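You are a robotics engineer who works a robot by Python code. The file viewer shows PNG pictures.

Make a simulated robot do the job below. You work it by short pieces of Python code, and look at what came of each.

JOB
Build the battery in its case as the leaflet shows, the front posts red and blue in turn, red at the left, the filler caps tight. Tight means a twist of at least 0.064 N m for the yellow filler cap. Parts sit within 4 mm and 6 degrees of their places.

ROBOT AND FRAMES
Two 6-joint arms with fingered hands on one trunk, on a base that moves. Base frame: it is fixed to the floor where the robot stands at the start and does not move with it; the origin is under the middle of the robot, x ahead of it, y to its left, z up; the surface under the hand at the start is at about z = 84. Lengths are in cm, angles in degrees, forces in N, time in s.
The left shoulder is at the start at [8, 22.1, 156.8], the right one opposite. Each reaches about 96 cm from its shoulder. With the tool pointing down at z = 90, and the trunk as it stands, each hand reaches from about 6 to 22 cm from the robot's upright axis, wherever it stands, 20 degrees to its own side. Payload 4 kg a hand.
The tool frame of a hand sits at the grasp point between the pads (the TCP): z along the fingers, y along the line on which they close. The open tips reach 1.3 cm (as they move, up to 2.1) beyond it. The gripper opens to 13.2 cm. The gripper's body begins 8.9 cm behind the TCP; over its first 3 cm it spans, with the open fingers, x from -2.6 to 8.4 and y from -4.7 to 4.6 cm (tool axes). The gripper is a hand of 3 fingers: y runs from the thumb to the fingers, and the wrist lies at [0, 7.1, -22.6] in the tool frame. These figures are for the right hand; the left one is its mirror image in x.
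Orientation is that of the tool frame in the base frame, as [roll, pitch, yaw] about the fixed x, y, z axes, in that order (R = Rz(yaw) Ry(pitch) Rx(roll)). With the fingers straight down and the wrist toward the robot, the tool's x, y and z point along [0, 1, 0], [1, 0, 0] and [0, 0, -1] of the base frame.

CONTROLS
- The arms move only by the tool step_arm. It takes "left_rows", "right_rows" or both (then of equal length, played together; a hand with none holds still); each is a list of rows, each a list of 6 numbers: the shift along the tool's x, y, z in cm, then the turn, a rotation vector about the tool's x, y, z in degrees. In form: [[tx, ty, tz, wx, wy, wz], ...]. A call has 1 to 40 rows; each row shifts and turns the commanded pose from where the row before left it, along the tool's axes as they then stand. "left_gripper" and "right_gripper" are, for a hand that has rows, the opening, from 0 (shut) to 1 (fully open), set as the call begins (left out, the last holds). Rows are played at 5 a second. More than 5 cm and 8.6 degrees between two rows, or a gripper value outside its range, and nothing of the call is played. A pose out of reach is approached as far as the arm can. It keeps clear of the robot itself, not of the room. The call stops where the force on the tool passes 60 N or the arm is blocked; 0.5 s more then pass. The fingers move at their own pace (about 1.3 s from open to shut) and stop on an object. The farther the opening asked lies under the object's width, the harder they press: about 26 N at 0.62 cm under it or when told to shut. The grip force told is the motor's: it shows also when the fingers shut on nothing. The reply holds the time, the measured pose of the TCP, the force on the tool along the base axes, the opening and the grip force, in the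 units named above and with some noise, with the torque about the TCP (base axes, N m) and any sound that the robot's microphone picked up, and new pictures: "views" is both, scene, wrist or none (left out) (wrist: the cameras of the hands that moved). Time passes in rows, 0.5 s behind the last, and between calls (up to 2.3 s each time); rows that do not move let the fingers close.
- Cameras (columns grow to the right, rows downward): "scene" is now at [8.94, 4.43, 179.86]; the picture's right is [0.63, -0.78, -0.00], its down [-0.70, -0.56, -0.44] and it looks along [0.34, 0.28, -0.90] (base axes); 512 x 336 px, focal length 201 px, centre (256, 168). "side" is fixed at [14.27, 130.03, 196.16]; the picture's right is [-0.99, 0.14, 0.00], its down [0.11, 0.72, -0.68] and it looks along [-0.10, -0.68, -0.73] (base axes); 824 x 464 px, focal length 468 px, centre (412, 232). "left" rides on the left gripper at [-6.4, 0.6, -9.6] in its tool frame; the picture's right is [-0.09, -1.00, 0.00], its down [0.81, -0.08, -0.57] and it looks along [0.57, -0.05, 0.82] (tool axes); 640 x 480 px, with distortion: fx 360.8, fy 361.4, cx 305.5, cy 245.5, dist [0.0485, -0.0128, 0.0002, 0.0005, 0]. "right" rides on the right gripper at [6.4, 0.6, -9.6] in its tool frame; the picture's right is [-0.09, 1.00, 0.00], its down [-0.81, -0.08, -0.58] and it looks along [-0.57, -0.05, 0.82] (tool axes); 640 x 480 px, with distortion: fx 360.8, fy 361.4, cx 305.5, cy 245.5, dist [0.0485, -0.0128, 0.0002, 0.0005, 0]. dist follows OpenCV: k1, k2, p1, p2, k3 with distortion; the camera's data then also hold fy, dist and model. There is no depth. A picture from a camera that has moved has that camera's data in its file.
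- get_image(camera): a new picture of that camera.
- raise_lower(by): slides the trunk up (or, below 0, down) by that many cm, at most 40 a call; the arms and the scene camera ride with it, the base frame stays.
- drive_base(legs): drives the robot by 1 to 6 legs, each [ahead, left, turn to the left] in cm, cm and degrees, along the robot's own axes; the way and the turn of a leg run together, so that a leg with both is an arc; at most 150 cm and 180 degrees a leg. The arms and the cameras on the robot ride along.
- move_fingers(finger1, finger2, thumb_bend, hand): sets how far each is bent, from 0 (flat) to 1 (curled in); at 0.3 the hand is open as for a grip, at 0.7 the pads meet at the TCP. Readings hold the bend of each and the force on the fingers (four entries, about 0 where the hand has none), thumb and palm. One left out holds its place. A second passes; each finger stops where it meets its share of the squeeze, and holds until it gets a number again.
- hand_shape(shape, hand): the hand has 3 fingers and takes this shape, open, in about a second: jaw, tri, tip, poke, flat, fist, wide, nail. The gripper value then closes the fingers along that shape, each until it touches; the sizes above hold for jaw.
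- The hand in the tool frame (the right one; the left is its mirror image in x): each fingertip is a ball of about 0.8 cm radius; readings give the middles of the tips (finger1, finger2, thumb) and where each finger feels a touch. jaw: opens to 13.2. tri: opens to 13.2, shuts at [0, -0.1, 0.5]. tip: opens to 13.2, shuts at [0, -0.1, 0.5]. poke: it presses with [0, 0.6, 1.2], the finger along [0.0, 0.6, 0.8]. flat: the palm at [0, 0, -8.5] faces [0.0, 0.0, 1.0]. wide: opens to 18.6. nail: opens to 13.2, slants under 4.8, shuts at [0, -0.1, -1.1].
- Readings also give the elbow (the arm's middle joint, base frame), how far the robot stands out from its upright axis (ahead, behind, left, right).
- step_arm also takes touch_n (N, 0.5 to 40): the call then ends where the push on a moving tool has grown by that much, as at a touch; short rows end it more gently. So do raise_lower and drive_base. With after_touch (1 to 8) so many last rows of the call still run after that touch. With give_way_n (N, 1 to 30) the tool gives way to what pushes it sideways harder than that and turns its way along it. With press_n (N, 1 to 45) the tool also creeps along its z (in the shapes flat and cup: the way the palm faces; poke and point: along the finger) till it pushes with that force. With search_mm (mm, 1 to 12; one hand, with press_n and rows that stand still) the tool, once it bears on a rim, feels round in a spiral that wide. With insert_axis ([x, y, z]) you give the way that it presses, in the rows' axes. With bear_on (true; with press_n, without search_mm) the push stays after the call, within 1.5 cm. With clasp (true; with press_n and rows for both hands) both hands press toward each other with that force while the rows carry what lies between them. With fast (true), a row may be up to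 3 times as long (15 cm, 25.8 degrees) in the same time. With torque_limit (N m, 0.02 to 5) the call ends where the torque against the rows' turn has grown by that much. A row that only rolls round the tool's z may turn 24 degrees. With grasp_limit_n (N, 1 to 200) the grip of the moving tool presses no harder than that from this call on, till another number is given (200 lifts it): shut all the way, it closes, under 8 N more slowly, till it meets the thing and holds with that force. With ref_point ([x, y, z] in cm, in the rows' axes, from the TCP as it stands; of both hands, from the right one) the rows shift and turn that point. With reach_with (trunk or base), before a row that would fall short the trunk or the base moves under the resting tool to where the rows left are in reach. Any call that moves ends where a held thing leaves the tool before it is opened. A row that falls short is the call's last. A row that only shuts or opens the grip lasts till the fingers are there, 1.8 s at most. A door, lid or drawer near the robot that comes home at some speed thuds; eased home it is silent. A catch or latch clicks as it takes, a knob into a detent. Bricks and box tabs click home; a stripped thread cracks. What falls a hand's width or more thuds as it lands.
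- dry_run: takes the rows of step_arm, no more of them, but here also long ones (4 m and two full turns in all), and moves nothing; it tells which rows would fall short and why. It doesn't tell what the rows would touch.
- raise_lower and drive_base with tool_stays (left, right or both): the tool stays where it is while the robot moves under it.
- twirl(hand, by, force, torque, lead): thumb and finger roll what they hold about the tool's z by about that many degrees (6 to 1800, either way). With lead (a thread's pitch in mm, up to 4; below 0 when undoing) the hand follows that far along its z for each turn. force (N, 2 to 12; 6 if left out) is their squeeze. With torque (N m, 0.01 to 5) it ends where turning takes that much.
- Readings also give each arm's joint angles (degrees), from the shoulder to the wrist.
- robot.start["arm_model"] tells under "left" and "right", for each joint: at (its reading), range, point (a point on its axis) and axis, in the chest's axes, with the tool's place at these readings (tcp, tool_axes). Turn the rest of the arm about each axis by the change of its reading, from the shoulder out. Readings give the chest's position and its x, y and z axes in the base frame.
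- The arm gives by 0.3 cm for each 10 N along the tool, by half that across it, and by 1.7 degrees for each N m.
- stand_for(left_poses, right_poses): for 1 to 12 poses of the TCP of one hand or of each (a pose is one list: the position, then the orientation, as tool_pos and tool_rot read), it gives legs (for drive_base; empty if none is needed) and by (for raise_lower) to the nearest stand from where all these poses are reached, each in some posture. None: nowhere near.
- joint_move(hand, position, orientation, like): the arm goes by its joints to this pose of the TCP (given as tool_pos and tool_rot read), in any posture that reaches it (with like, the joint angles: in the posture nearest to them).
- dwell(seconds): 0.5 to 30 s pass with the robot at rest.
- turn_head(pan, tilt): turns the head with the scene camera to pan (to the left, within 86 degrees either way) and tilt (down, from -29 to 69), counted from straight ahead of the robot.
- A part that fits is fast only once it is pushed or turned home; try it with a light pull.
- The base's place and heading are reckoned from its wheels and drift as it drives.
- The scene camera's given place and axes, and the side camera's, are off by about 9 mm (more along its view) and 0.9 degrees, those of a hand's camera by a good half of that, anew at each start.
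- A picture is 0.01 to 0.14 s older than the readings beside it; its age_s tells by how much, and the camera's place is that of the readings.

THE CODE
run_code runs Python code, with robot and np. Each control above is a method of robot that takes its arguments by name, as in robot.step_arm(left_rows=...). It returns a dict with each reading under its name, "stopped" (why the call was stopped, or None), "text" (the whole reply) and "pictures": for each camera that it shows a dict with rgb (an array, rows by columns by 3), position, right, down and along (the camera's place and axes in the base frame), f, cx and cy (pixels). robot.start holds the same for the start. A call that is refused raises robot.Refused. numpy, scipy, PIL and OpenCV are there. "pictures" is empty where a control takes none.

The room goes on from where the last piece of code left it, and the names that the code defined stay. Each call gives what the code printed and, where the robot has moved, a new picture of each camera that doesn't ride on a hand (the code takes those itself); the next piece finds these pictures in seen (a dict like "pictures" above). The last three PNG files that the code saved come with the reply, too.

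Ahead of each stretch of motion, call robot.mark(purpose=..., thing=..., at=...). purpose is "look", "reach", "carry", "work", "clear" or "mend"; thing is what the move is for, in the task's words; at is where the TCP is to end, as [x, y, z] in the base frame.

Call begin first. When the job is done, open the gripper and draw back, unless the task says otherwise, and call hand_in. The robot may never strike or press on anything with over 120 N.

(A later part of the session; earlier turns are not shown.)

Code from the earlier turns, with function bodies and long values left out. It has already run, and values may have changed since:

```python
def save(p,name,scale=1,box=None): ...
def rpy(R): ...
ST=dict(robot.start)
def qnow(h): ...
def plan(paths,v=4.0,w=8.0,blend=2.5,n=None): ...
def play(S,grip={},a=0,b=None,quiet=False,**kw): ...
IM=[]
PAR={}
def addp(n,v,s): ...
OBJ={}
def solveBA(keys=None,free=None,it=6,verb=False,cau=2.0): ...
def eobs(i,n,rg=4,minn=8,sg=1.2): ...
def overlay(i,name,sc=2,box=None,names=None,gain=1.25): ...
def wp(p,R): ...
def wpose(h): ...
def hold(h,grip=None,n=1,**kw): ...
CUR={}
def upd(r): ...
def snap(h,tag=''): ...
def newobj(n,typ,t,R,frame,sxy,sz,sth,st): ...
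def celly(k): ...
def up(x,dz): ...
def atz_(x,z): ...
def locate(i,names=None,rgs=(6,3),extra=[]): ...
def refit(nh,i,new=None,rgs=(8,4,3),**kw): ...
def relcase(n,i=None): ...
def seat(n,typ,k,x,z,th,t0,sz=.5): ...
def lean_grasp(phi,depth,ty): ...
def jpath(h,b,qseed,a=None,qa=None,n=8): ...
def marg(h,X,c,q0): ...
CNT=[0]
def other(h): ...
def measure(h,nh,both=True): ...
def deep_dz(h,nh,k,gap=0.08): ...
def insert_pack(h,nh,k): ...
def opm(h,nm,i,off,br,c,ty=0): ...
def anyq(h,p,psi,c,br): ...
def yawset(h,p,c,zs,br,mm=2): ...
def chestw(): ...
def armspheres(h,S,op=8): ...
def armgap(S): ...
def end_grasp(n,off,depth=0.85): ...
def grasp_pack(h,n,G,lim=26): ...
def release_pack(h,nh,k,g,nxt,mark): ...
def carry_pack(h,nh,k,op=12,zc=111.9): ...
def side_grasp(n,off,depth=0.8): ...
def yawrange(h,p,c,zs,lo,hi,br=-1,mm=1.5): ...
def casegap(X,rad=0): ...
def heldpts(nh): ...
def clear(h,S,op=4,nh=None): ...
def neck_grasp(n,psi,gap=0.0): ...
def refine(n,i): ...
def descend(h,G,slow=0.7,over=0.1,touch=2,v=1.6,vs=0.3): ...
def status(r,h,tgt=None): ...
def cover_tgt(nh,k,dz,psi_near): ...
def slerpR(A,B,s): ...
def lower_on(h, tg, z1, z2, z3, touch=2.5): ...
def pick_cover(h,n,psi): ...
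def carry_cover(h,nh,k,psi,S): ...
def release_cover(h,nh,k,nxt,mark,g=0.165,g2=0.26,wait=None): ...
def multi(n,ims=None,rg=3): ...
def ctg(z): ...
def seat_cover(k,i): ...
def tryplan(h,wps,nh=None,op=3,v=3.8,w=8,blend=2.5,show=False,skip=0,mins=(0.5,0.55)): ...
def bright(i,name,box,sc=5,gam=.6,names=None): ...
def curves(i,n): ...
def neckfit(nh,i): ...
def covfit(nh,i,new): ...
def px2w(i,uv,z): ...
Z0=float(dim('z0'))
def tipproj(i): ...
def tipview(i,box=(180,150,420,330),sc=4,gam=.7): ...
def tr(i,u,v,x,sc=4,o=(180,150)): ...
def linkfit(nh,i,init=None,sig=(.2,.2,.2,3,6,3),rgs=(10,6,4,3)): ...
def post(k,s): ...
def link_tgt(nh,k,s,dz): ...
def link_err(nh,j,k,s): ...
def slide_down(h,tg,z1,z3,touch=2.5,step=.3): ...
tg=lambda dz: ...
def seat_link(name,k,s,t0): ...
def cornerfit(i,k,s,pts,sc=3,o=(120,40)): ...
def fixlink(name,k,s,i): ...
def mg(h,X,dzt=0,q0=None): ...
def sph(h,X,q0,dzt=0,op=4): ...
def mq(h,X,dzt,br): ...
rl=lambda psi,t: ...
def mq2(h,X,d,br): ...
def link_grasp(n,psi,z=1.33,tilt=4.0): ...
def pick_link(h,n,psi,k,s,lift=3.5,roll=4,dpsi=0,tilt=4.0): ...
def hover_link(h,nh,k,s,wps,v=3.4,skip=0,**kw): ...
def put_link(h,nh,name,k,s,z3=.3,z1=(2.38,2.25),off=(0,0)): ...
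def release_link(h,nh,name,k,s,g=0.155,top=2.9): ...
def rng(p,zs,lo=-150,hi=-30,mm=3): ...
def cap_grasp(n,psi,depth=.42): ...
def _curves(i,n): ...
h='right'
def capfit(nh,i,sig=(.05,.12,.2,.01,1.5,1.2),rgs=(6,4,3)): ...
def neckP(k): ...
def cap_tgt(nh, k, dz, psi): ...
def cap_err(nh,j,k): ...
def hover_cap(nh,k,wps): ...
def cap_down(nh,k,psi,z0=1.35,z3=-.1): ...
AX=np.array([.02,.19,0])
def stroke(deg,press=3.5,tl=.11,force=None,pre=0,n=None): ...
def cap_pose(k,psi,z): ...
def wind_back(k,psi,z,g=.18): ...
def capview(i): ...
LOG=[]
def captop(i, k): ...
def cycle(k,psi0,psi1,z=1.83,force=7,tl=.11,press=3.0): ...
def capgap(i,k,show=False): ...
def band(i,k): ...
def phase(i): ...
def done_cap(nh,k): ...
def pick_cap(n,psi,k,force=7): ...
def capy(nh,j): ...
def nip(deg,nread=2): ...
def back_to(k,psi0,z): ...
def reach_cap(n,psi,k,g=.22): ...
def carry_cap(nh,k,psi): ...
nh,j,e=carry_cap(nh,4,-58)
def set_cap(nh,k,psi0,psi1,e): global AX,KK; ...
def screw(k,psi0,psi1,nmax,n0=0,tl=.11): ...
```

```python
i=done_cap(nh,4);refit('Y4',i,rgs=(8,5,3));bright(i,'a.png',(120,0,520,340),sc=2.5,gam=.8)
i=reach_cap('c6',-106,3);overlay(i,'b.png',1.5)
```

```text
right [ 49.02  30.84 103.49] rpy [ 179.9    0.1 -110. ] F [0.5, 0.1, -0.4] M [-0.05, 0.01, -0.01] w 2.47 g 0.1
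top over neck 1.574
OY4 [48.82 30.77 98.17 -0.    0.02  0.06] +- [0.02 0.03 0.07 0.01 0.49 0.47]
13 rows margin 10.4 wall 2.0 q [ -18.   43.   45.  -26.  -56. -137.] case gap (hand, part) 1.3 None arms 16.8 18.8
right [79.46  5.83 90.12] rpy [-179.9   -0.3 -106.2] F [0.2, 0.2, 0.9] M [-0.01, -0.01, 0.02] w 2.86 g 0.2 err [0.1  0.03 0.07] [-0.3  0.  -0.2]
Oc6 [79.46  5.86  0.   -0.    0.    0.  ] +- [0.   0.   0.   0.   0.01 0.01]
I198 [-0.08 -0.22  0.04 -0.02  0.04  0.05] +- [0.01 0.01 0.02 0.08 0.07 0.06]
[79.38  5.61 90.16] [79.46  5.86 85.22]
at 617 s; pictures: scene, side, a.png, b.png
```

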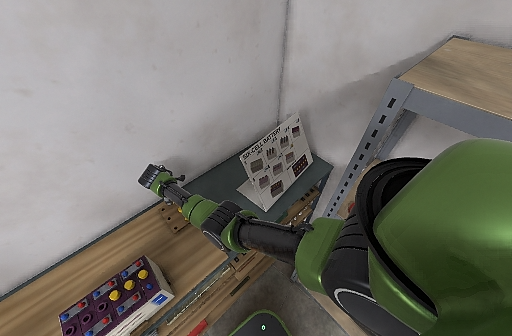

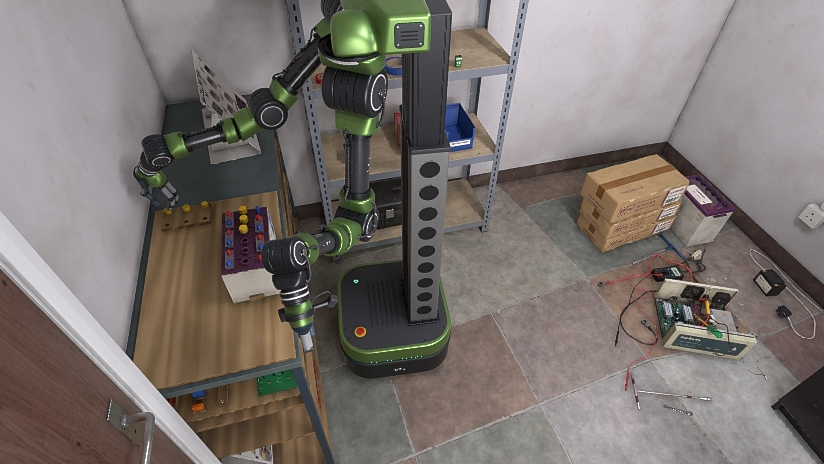

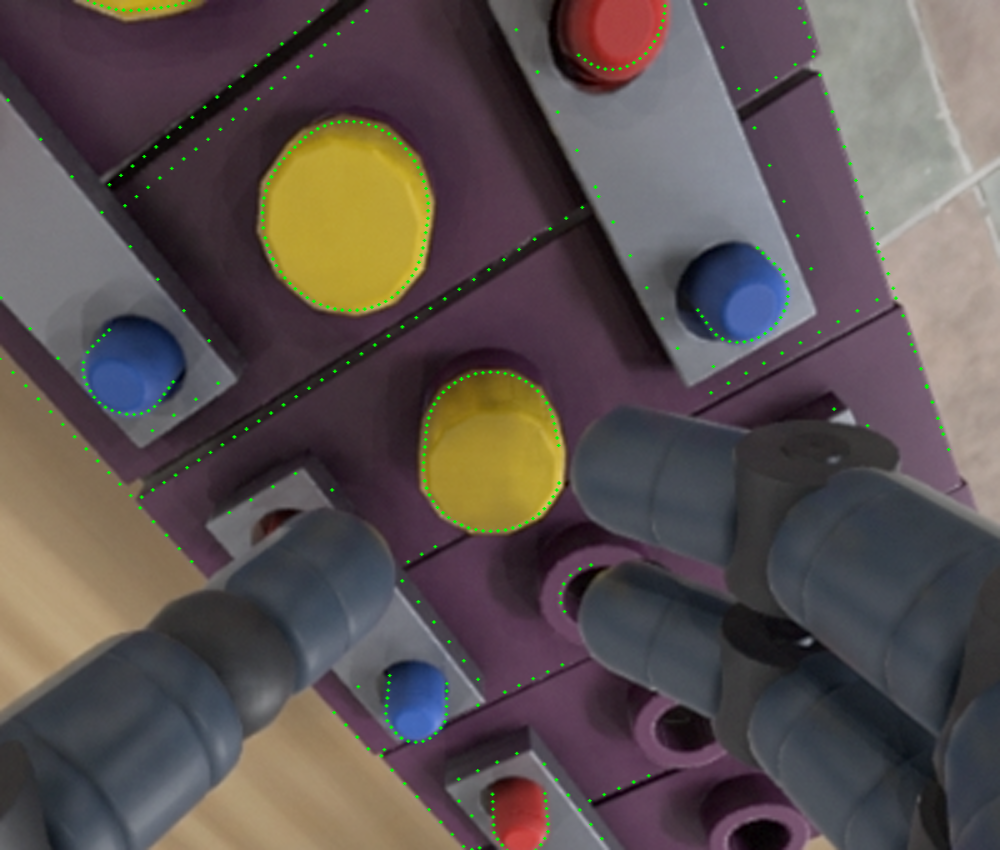

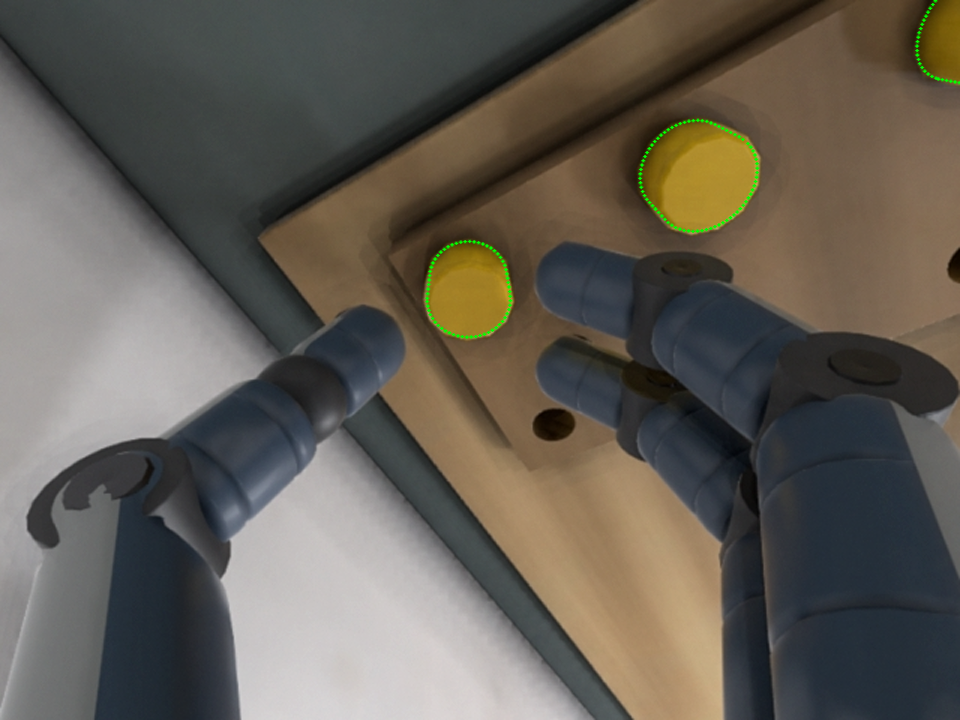

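```python
def capy(nh,j):
    CNT[0]+=1;new=nh.split('h')[0]+'h_%d'%CNT[0];o=OBJ[nh];OBJ[new]=dict(o,t0=j,ref=j);OBJ[new].pop('t1',None);o['t1']=j
    addp('O'+new,PAR['O'+nh].copy(),[.1,.15,.002,.002,.01,.01])
    for rg in (6,4):
        if eobs(j,new,rg)>=8: solveBA([('e',j,new)],['O'+new],it=3,cau=30)
    PAR['O'+new][:2]+=[0,-.01];print('cap in hand',np.round(PAR['O'+new][:3],2));return new
nh,j=pick_cap('c6',-106,3);bright(j,'b.png',(200,130,420,320),sc=4,gam=.7,names=[nh])
nh,j,e=carry_cap(nh,3,-58)
```

```text
right [79.62  5.87 87.7 ] rpy [-179.8   -0.1 -106.1] F [0.7, -1.4, 0.9] M [-0.02, 0.03, 0.01] w 2.85 g 0.1 err [-0.03  0.07  0.08] [-0.2 -0.2 -0.1]
   right_touch [None, [-1.11, 2.03, 1.45], None]
right [79.62  5.87 87.66] rpy [-179.9   -0.1 -106.1] F [0.1, -0.4, 0.1] M [-0.02, -0.01, -0.01] w 1.68 g 7.4
   right_mean force [-0.3, 0.05, 1.02]
   right_touch [[0.61, 1.06, 0.47], [-0.7, 1.07, 0.45], [0.0, -0.85, 0.41]]
[[1.2, 1.59, 0.53], [-1.24, 1.56, 0.5], [0.04, -1.66, 0.33]] [2.9, 3.1, 0.0, 0.0, 6.3, 0.1]
tcp [79.61  5.86 87.49]
cap in hand [ 0.02 -0.25 -2.27]
15 rows margin 11.4 wall 2.0 q [ -55.   29.   94.  -15.  -85. -161.] case gap (hand, part) 2.2 1.2 arms 17.3 18.7
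16 rows margin 12.0 wall 2.0 q [ -56.   27.   93.  -15.  -83. -159.] case gap (hand, part) 1.7 0.9 arms 16.7 18.7
right [ 48.4   34.77 102.2 ] rpy [179.9   0.2 -57.9] F [-0.2, 0.3, -0.6] M [-0.02, -0.01, 0.02] w 1.56 g 6.6 err [-0.14  0.03  0.1 ] [0.1 0.1 0.1]
   right_touch [[0.76, 1.14, 0.5], [-0.67, 1.01, 0.43], [0.0, -0.9, 0.38]]
cap in hand [ 0.02 -0.27 -2.27]
stem end - neck [-0.13 -0.11  0.83] axis [ 0.   -0.01  1.  ]
at 624 s; pictures: scene, side, b.png, a.png
```

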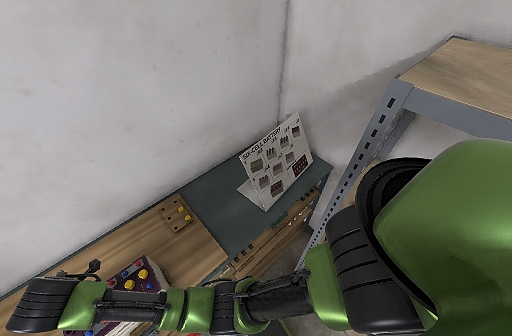

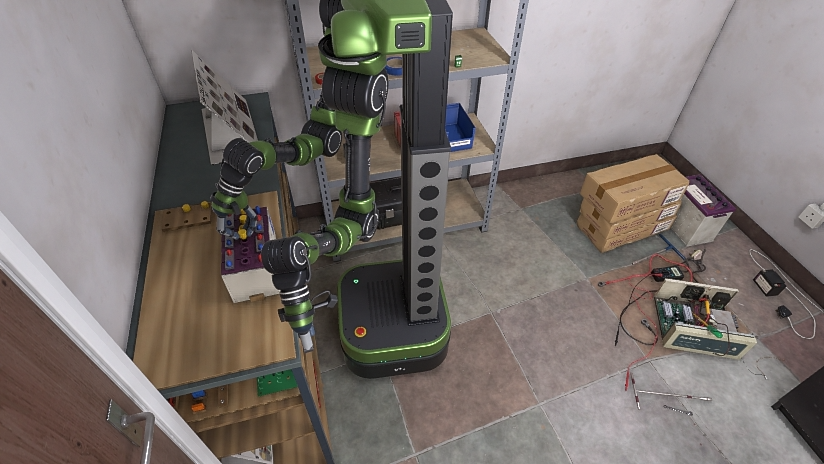

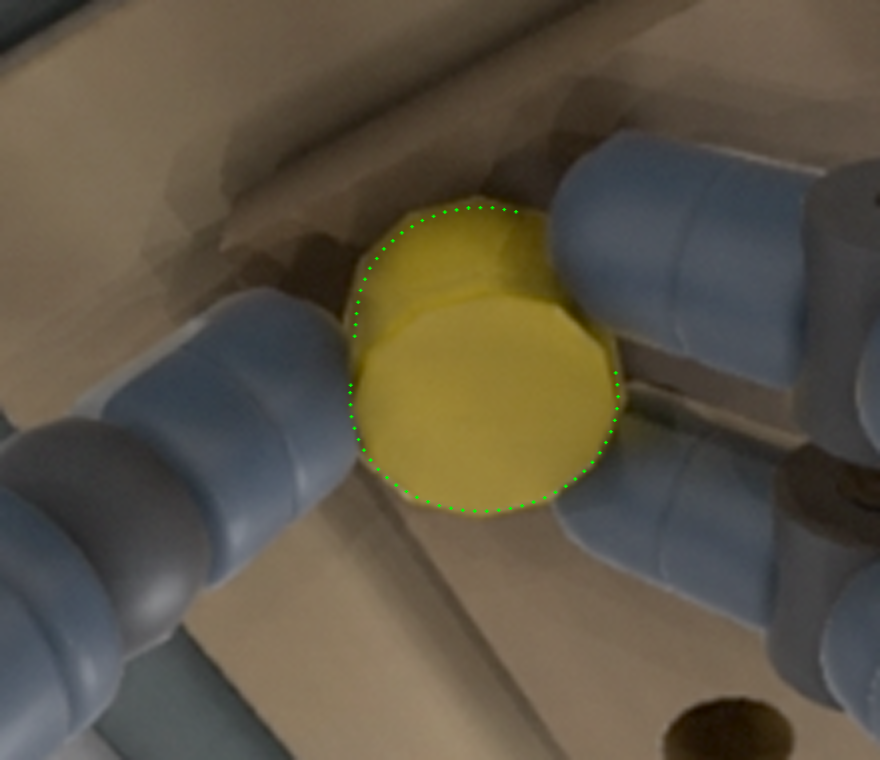

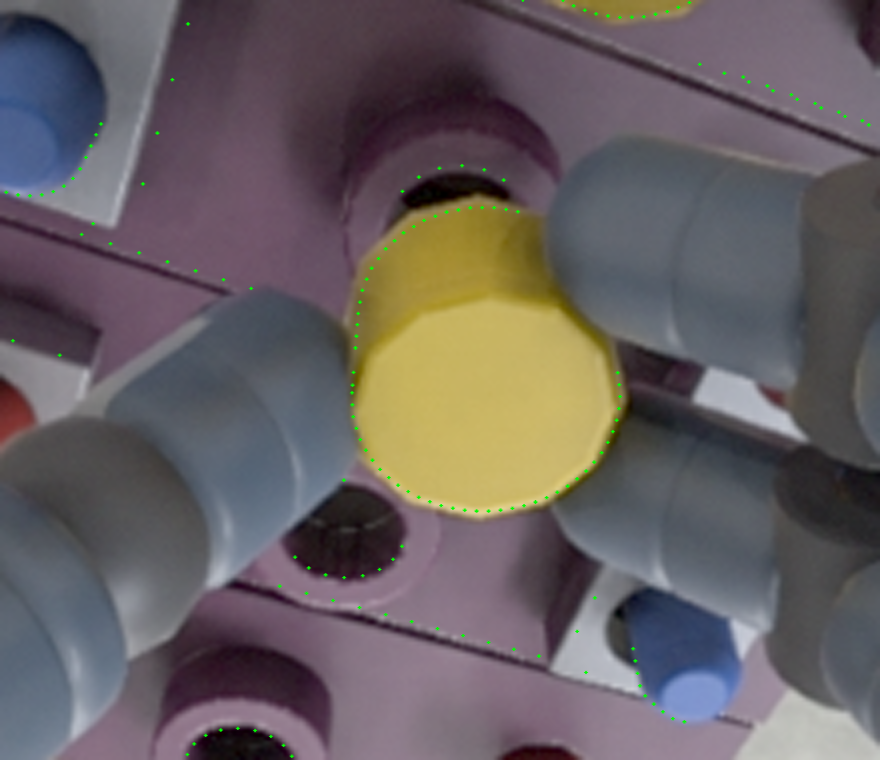

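```python
def reneck(k,j):
    n='V%d'%k;addp('O'+n,PAR['O'+n].copy(),[.08,.08,.005,.5,.02,.02])
    for rg in (4,3):
        if eobs(j,n,rg)>=8: solveBA([('e',j,n)],['O'+n],it=2)
    print(n,*relcase(n))
PAR['O'+nh][:3]=[-.02,-.25,-2.35];reneck(3,j);e=cap_err(nh,j,3);bright(j,'b.png',(200,130,420,320),sc=4,gam=.6)
r=set_cap(nh,3,-58,-128,e)
```

```text
V3 [ 0.03  1.96 12.21] [-0.71 -0.61 -0.14]
stem end - neck [-0.1  -0.11  0.75] axis [ 0.   -0.01  1.  ]
right [ 48.59  34.81 100.8 ] rpy [180.   -0.2 -57.8] F [-0.7, 0.7, 0.7] M [0.01, 0.02, 0.03] w 1.56 g 7.5 err [0.07 0.06 0.32] [-0.2 -0.   0.2]
   right_touch [[0.66, 1.13, 0.46], [-0.6, 1.16, 0.57], [-0.05, -0.89, 0.44]]
  STOPPED stopped in row 8 (right hand): the force on the tool changed by as much as was asked; the commanded pose now l
[3.6, 4.5, 0.0, 0.0, 7.0, 0.0]
stem end - neck [ 0.1  -0.02 -0.72] axis [-0.  0.  1.]
gap under head 0.33
right [ 48.66  34.5  100.71] rpy [-179.9    0.3 -127.7] F [0.7, 0.3, 4.8] M [0.02, 0.0, -0.03] w 1.56 g 6.8
   right_touch [[0.67, 1.13, 0.48], [-0.67, 1.14, 0.53], [0.03, -0.93, 0.43]]
  turned 69.9 [[1.16, 1.45, 0.57], [-1.24, 1.56, 0.5], [-0.08, -1.64, 0.38]] [4.9, 4.9, 0.0, 0.0, 6.8, 0.1]
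band 0.62 0.72 top 1.756 1.868 [ -59.4   36.7   74.2  -42.9 -110.4  -97.9]
at 629 s; pictures: scene, side, b.png, a.png
```

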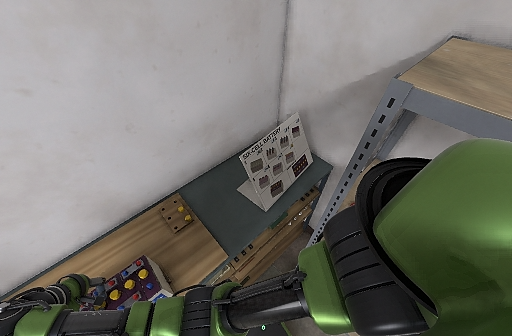

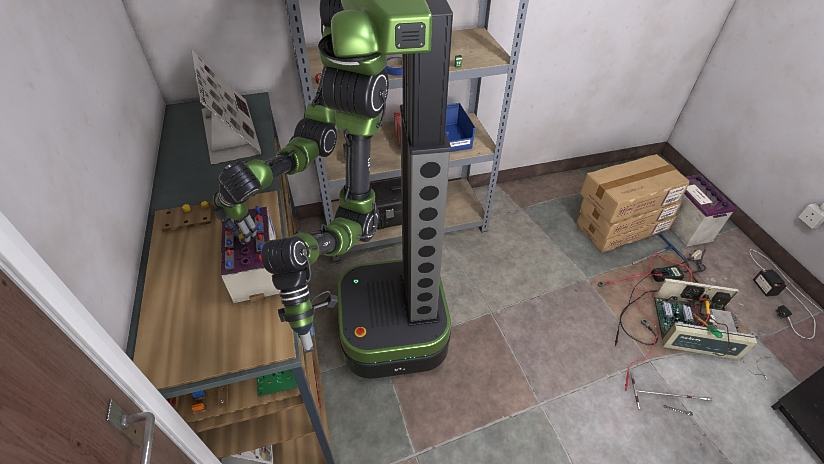

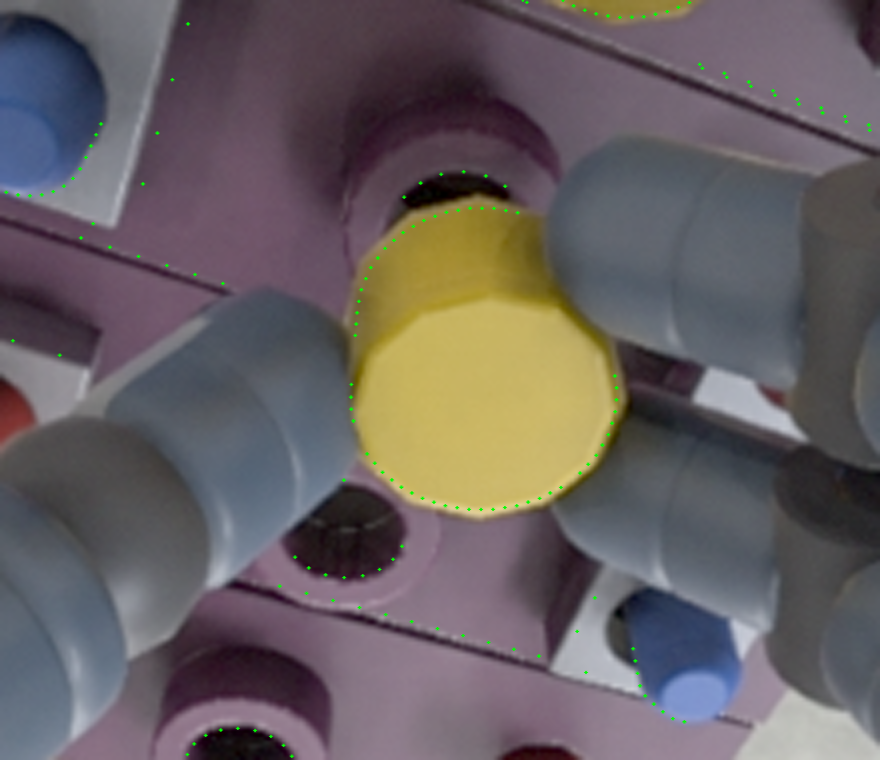

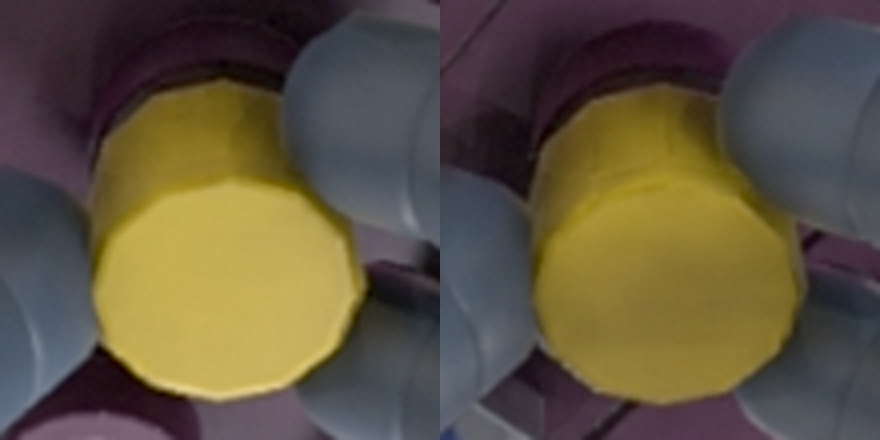

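```python
r=screw(3,-58,-128,3)
for k,j0,j in LOG[-3:]: locate(j0,rgs=(4,));print(band(j0,3),captop(j0,3),captop(j,3))
```

```text
0 open (2.45, 0.1) turned 69 F [0.7, 0.3, 2.7] Mz 0.0 w 1.61 10.7 band 0.68 hand [-0.08  0.02  1.61] t 635.4 {} 
1 open (2.52, 0.1) turned 70 F [0.6, 0.9, 3.2] Mz 0.0 w 1.81 10.2 band 0.63 hand [-0.05 -0.05  1.68] t 642.2 {} 
2 open (2.59, 0.1) turned 70 F [2.7, -0.5, 2.9] Mz 0.0 w 1.65 10.5 band 0.55 hand [-0.03  0.01  1.67] t 648.9 {} 
sum 209
0.6 1.737 1.582
0.54 1.803 1.579
0.47 1.832 1.557
at 649 s; pictures: scene, side, a.png
```

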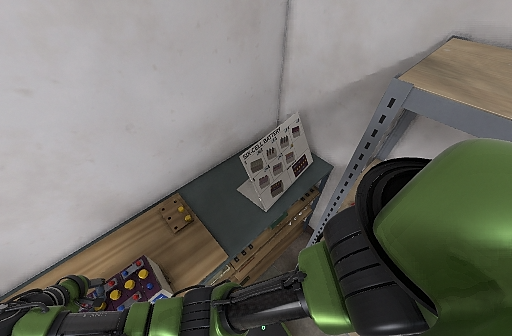

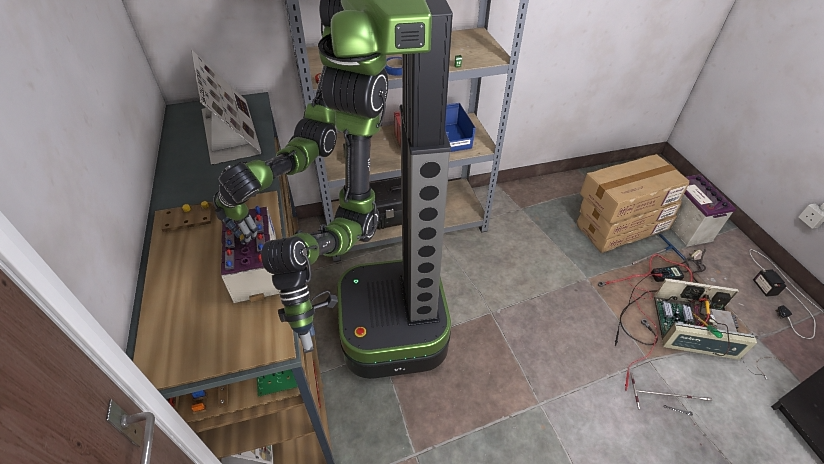

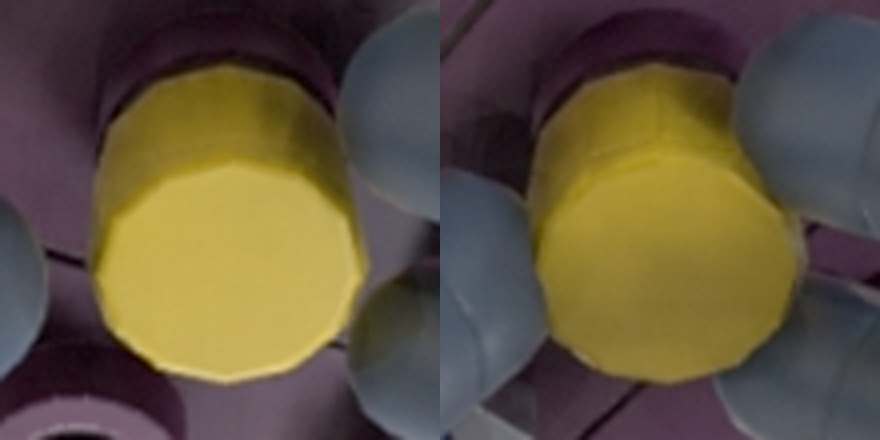

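```python
r=screw(3,-58,-128,9,3)
if r['stopped'] and rpy(wpose(h)[1])[2]>-124: m=nip(6,3)
```

```text
3 open (2.61, 0.1) turned 70 F [3.7, -1.2, 2.3] Mz 0.04 w 1.65 10.7 band 0.51 hand [-0.03  0.04  1.57] t 655.6 {} 
4 open (2.55, 0.1) turned 70 F [2.9, 0.0, 3.1] Mz 0.0 w 1.61 10.7 band 0.46 hand [-0.01  0.13  1.56] t 662.5 {} 
5 open (2.42, 0.1) turned 70 F [4.7, 0.2, 3.0] Mz 0.04 w 1.42 10.6 band 0.47 hand [-0.06  0.03  1.55] t 669.6 {} 
6 open (2.4, 0.1) turned 70 F [4.4, -0.8, 2.8] Mz 0.0 w 1.4 11.0 band 0.48 hand [-0.05  0.01  1.57] t 676.6 {} 
7 open (2.28, 0.1) turned 70 F [1.8, -2.2, 2.6] Mz 0.05 w 1.45 10.1 band 0.54 hand [-0.12  0.07  1.54] t 683.5 {} 
8 open (2.45, 0.1) turned 70 F [-1.8, -1.9, 2.9] Mz 0.02 w 1.47 10.7 band 0.57 hand [-0.04  0.02  1.5 ] t 690.4 {} 
9 open (2.5, 0.1) turned 39 F [-0.1, -0.8, 0.1] Mz 0.08 w 1.63 10.4 band 0.6 hand [0.04 0.04 1.43] t 696.7 {} stopped in row 7 (right hand): the torque grew by the amount
sum 459
right [ 48.53  34.57 100.47] rpy [ 179.9    0.  -102.8] F [-0.3, -2.7, 1.7] M [0.0, -0.01, 0.11] w 1.63 g 10.7
   right_touch [[0.79, 0.95, 0.49], [-0.92, 0.99, 0.51], [-0.03, -0.82, 0.32]]
  turned 5.7 [[1.2, 1.4, 0.44], [-1.18, 1.51, 0.47], [0.05, -1.64, 0.37]] [8.2, 5.7, 0.0, 0.0, 8.7, 0.0]
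torque [0.11, 0.09, 0.1, 0.08] 0.095 [-0.2, -2.7, 2.8]
at 700 s; pictures: scene, side, a.png
```

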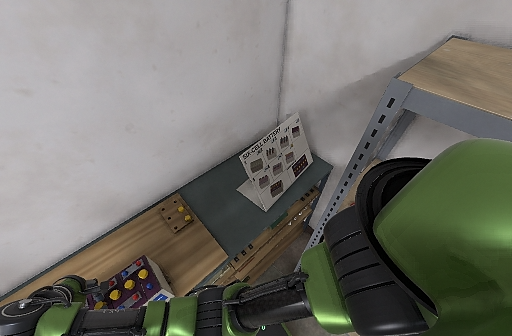

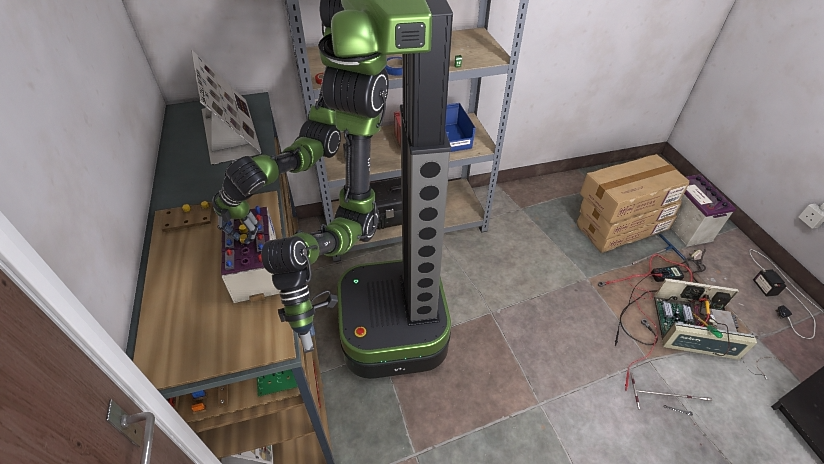

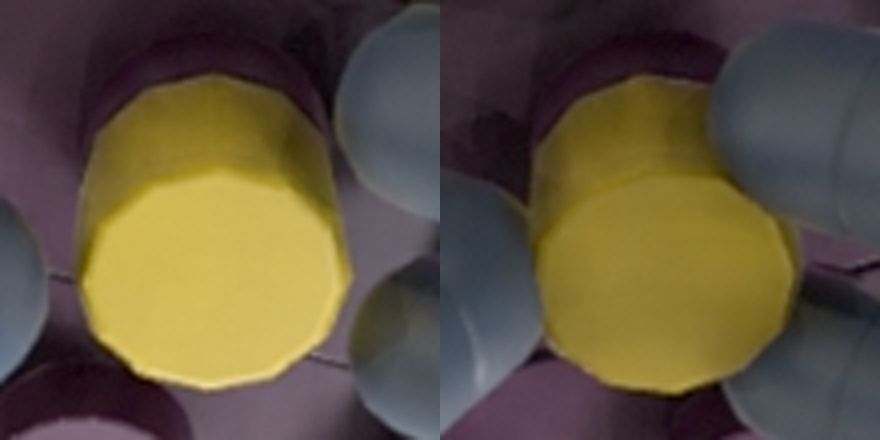

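```python
m=nip(4,3)
```

```text
right [ 48.51  34.58 100.42] rpy [ 179.7   -0.  -106.5] F [-2.7, -2.2, 2.1] M [0.03, 0.03, 0.1] w 1.65 g 10.6
   right_touch [[0.82, 0.99, 0.42], [-0.94, 0.99, 0.48], [-0.11, -0.85, 0.36]]
  turned 3.7 [[1.18, 1.33, 0.41], [-1.18, 1.51, 0.47], [0.05, -1.64, 0.37]] [8.1, 6.4, 0.1, 0.0, 8.4, 0.1]
torque [0.1, 0.1, 0.11, 0.13] 0.11 [-1.5, -2.6, 1.6]
at 702 s; pictures: scene, side
```

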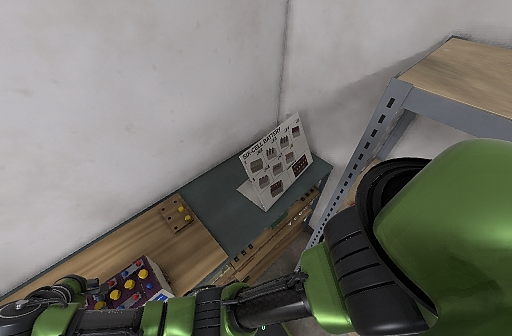

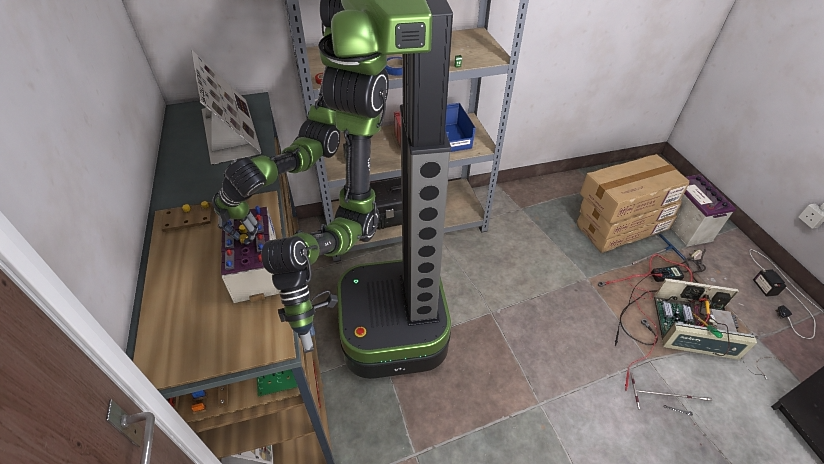

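```python
i=done_cap(nh,3);refit('Y3',i,rgs=(8,5,3));bright(i,'a.png',(120,0,520,340),sc=2.5,gam=.8)
A=sph('left',wpose('left'),qnow('left'))[0]
for k in(2,1):
    for psi in(-58,-100,-128,-132,-135):
        X=cap_pose(k,psi,1.7);m,q=mq('right',X,0,1);B=sph('right',X,q)[0];print(k,psi,m,q,round((np.linalg.norm(A[:,None,:3]-B[None,:,:3],axis=2)-A[:,None,3]-B[None,:,3]).min(),1))
i=reach_cap('c5',-94,2,g=.23);overlay(i,'b.png',1.5)
```

```text
right [ 48.5   34.57 103.3 ] rpy [ 179.6   -0.1 -106.6] F [-0.1, 0.0, -0.4] M [-0.01, 0.02, 0.0] w 2.62 g 0.0
top over neck 1.536
OY3 [48.33 34.65 98.17 -0.    0.02  0.1 ] +- [0.02 0.03 0.07 0.01 0.49 0.47]
2 -58 16.3 [-58, 31, 85, -17, -79, -156] 12.0
2 -100 19.9 [-61, 37, 74, -38, -95, -117] 9.0
2 -128 6.1 [-62, 43, 64, -42, -109, -93] 8.2
2 -132 4.2 [-61, 43, 62, -42, -111, -90] 8.2
2 -135 2.8 [-61, 44, 61, -42, -112, -87] 8.2
1 -58 19.6 [-60, 36, 76, -19, -76, -152] 9.6
1 -100 22.5 [-63, 43, 64, -38, -93, -113] 6.9
1 -128 9.6 [-64, 50, 50, -41, -105, -87] 6.7
1 -132 7.9 [-63, 51, 48, -40, -107, -84] 6.9
1 -135 6.7 [-63, 52, 46, -40, -108, -81] 7.0
13 rows margin 13.1 wall 7.7 q [ -18.   29.   69.  -16.  -61. -155.] case gap (hand, part) 0.8 None arms 15.3 19.4
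right [73.25  4.98 90.09] rpy [-179.7    0.2  -94.4] F [0.9, -0.9, -0.7] M [-0.03, -0.01, -0.03] w 3.13 g 0.0 err [-0.16 -0.08  0.04] [ 0.2 -0.3 -0.4]
Oc5 [73.51  5.09 -0.   -0.   -0.    0.  ] +- [0.   0.   0.   0.   0.01 0.01]
I224 [-0.07 -0.05 -0.13 -0.    0.    0.  ] +- [0.01 0.01 0.03 0.08 0.08 0.07]
[73.18  4.94 89.96] [73.51  5.09 85.22]
at 708 s; pictures: scene, side, a.png, b.png
```

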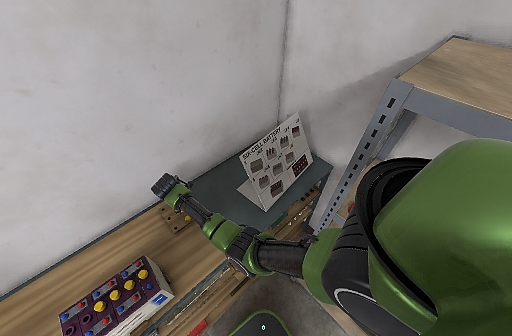

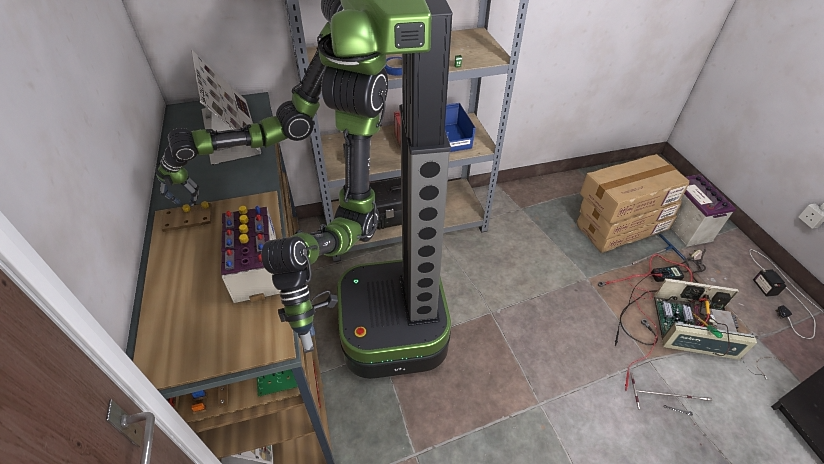

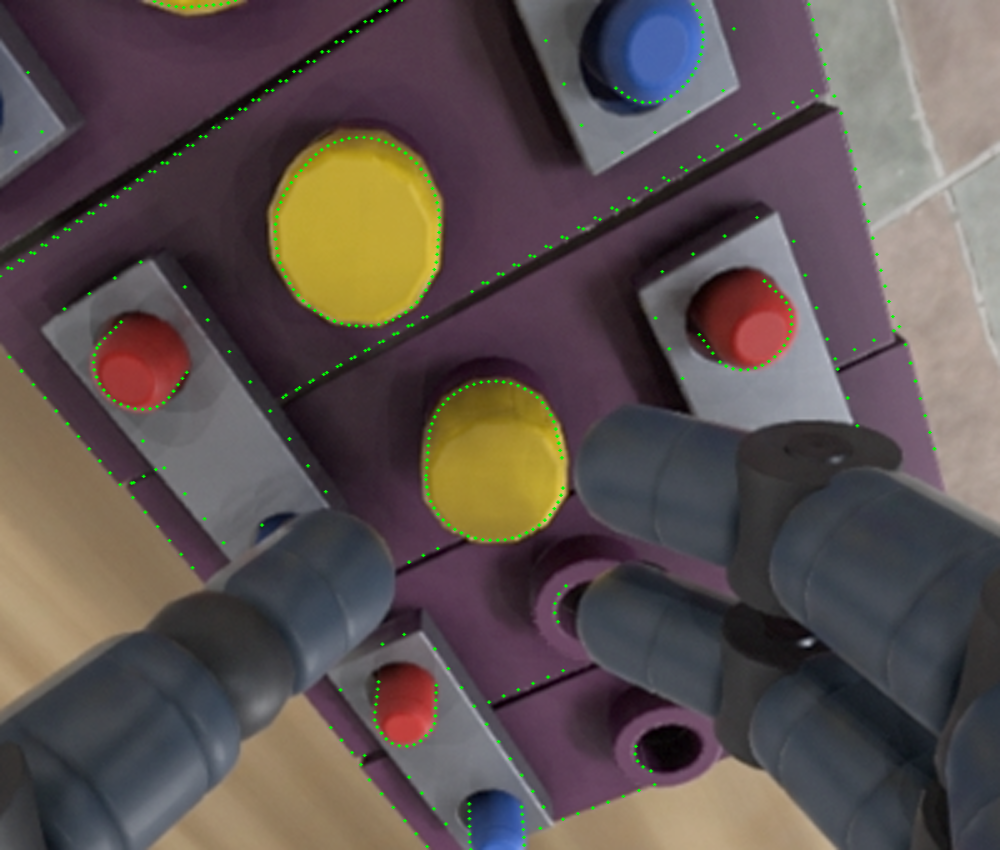

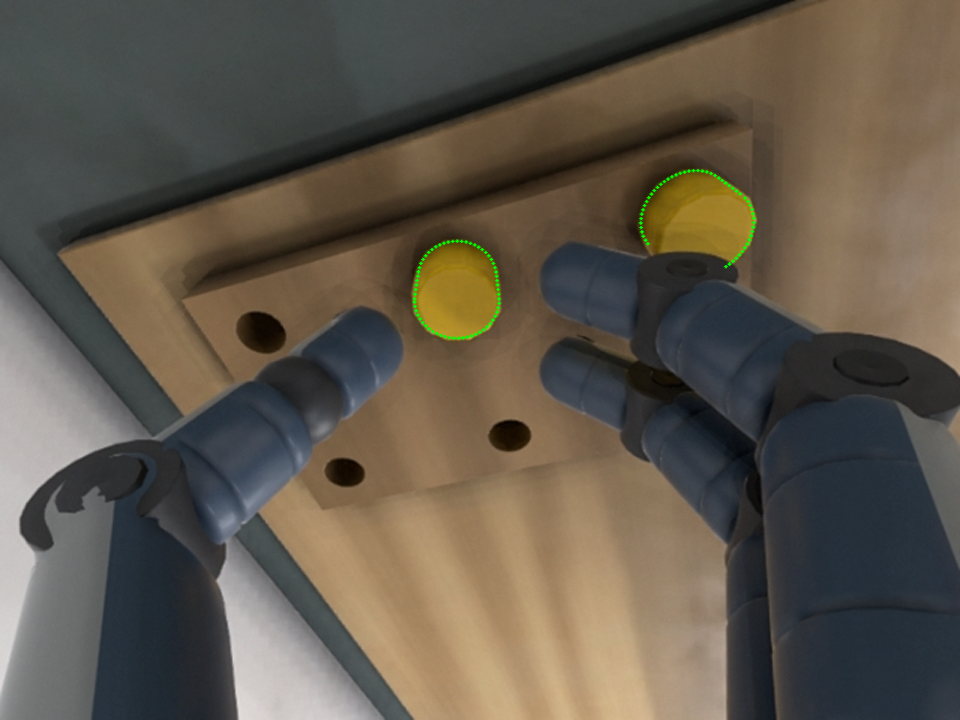

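```python
def pick_cap(n,psi,k,force=7):
    dz=PAR['I%d'%CUR[h]][2]
    G=cap_grasp(n,psi,depth=.5)
    r=play({h:plan({h:[wp(*G)]},v=.9)[h]},quiet=True,touch_n=2.5);status(r,h,G)
    if abs(wpose(h)[0][2]-G[0][2])>.35: raise Exception('not down')
    r=hold(h,0.0,grasp_limit_n=force);print(ST[h+'_fingertips'],ST[h+'_finger forces'])
    if ST[h+'_grip_force']<force*.6 or ST[h+'_width']<.8: raise Exception('no grip')
    OBJ[n]['t1']=len(IM);nh=n+'h';j=snap(h,'held'+n)
    z=wpose(h)[0][2]+dz*.5-.03;print('tcp z',round(z,2))
    newobj(nh,'cap',np.array([0.0,-.22,Z0-z]),np.eye(3),'tool',.2,.2,.01,2);OBJ[nh].update(t0=j,h=h,ref=j)
    robot.mark(purpose='carry',thing='filler cap for cell %d'%k,at=list(np.round(wp(neckP(k)+[0,0,2],np.eye(3))[0],1)))
    return capy(nh,j),j
nh,j=pick_cap('c5',-94,2);bright(j,'b.png',(200,130,420,320),sc=4,gam=.7,names=[nh])
nh,j,e=carry_cap(nh,2,-57);reneck(2,j);e=cap_err(nh,j,2);bright(j,'a.png',(200,130,420,320),sc=4,gam=.6)
```

```text
right [73.82  5.14 87.86] rpy [-179.9    0.   -93.9] F [0.0, 0.0, 0.9] M [0.03, -0.03, 0.02] w 3.13 g 0.1 err [0.12 0.07 0.19] [ 0.  -0.1  0.1]
right [73.86  5.15 87.88] rpy [-179.9    0.   -93.9] F [-0.3, 0.1, -0.2] M [0.01, 0.0, 0.01] w 1.80 g 6.1
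   right_mean force [-0.6, -0.05, 0.03]
   right_touch [[0.82, 1.04, 0.48], [-0.7, 0.87, 0.53], [0.05, -0.93, 0.31]]
[[1.17, 1.65, 0.53], [-1.2, 1.41, 0.54], [0.02, -1.71, 0.27]] [1.7, 1.9, 0.0, 0.0, 3.4, 0.1]
tcp z 87.79
cap in hand [ 0.05 -0.18 -2.57]
15 rows margin 11.9 wall 7.5 q [ -57.   33.   87.  -16.  -83. -159.] case gap (hand, part) 1.9 1.2 arms 15.7 19.4
16 rows margin 11.9 wall 7.5 q [ -58.   32.   86.  -16.  -81. -157.] case gap (hand, part) 1.7 0.9 arms 15.0 19.4
right [ 47.96  38.47 102.36] rpy [180.   -0.1 -57. ] F [0.2, -0.8, 0.7] M [-0.01, 0.01, 0.04] w 1.69 g 7.4 err [ 0.05 -0.1  -0.05] [-0.1 -0.  -0. ]
   right_touch [[0.88, 1.01, 0.51], [-0.62, 0.84, 0.48], [0.09, -0.96, 0.3]]
cap in hand [ 0.04 -0.14 -2.56]
stem end - neck [ 0.16 -0.14  0.7 ] axis [-0.  0.  1.]
V2 [-0.01  5.88 12.22] [-0.48 -0.03 -0.08]
stem end - neck [ 0.16 -0.2   0.7 ] axis [-0.  0.  1.]
at 715 s; pictures: scene, side, b.png, a.png
```

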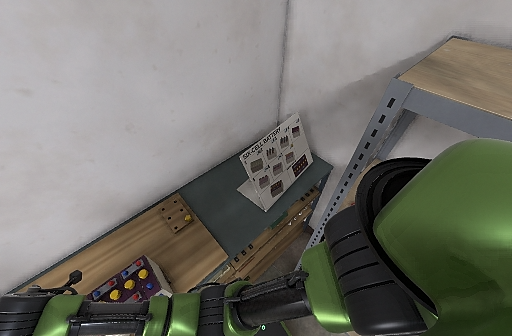

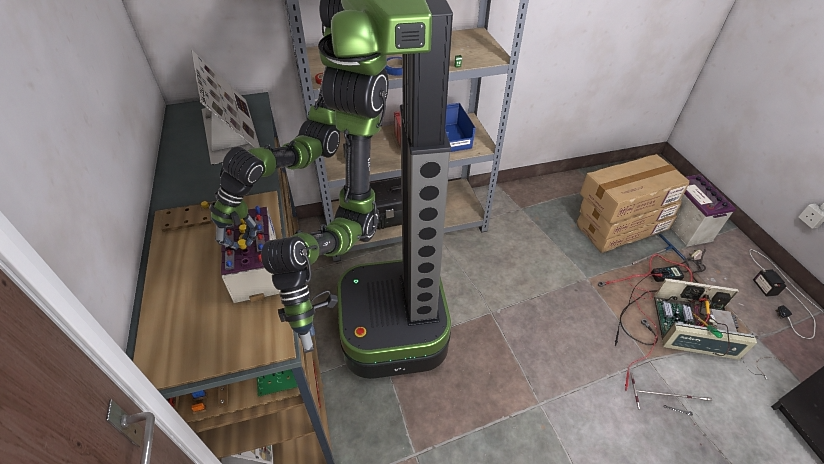

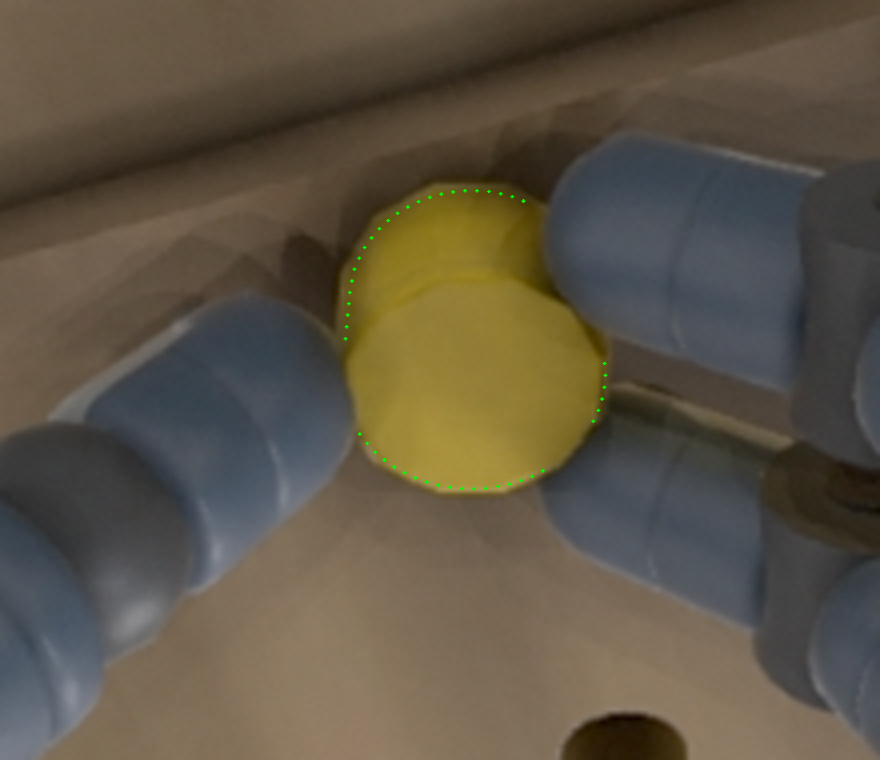

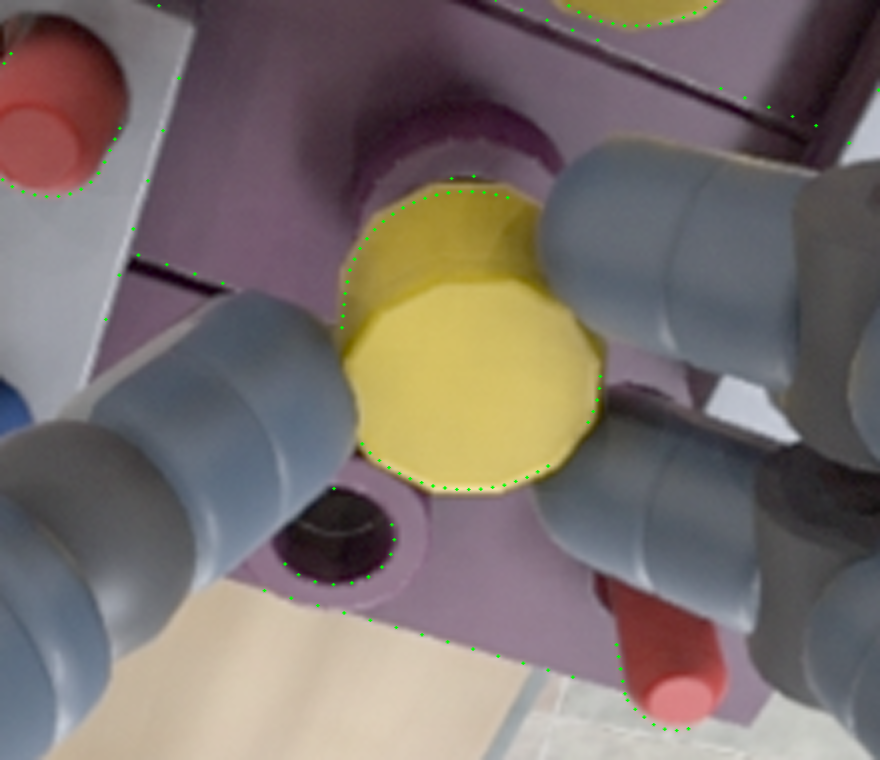

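```python
def cap_down(nh,k,psi,z0=1.35,z3=-.1):
    zs=[z0+.15,z0,z0-.12]+list(np.arange(z0-.35,z3-.01,-.22))
    r=play({h:[wp(*cap_tgt(nh,k,z,psi)) for z in zs]},quiet=True,touch_n=2.5);status(r,h,cap_tgt(nh,k,0,psi));print(ST[h+'_finger forces'])
    j=snap(h,'in');locate(j);e=cap_err(nh,j,k);print('gap under head',round(e[2]+1.045,2));return j,e
r=set_cap(nh,2,-57,-133,e)
```

```text
right [ 47.78  38.79 101.03] rpy [-180.     0.   -57.1] F [-0.7, -1.6, -0.5] M [-0.05, -0.01, 0.01] w 1.69 g 6.8 err [-0.08  0.18  0.32] [ 0.   0.  -0.1]
   right_touch [[0.76, 1.05, 0.45], [-0.72, 0.89, 0.58], [0.12, -0.96, 0.26]]
  STOPPED stopped in row 9 (right hand): the force on the tool changed by as much as was asked; the commanded pose now l
[3.2, 3.3, 0.0, 0.0, 5.1, 0.0]
stem end - neck [-0.    0.14 -0.65] axis [-0.  0.  1.]
gap under head 0.4
right [ 47.84  38.65 101.01] rpy [ 179.8    0.2 -133. ] F [0.6, -1.1, 3.8] M [0.01, 0.02, 0.07] w 1.69 g 7.4
   right_touch [[0.78, 1.07, 0.41], [-0.7, 0.91, 0.48], [0.07, -1.03, 0.32]]
  turned 76.0 [[1.19, 1.49, 0.32], [-1.19, 1.31, 0.51], [0.01, -1.65, 0.32]] [3.7, 3.1, 0.0, 0.1, 6.8, 0.0]
band 0.56 0.6 top 2.013 1.734 [ -61.8   43.8   61.9  -41.7 -111.5  -88.5]
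at 720 s; pictures: scene, side, a.png
```

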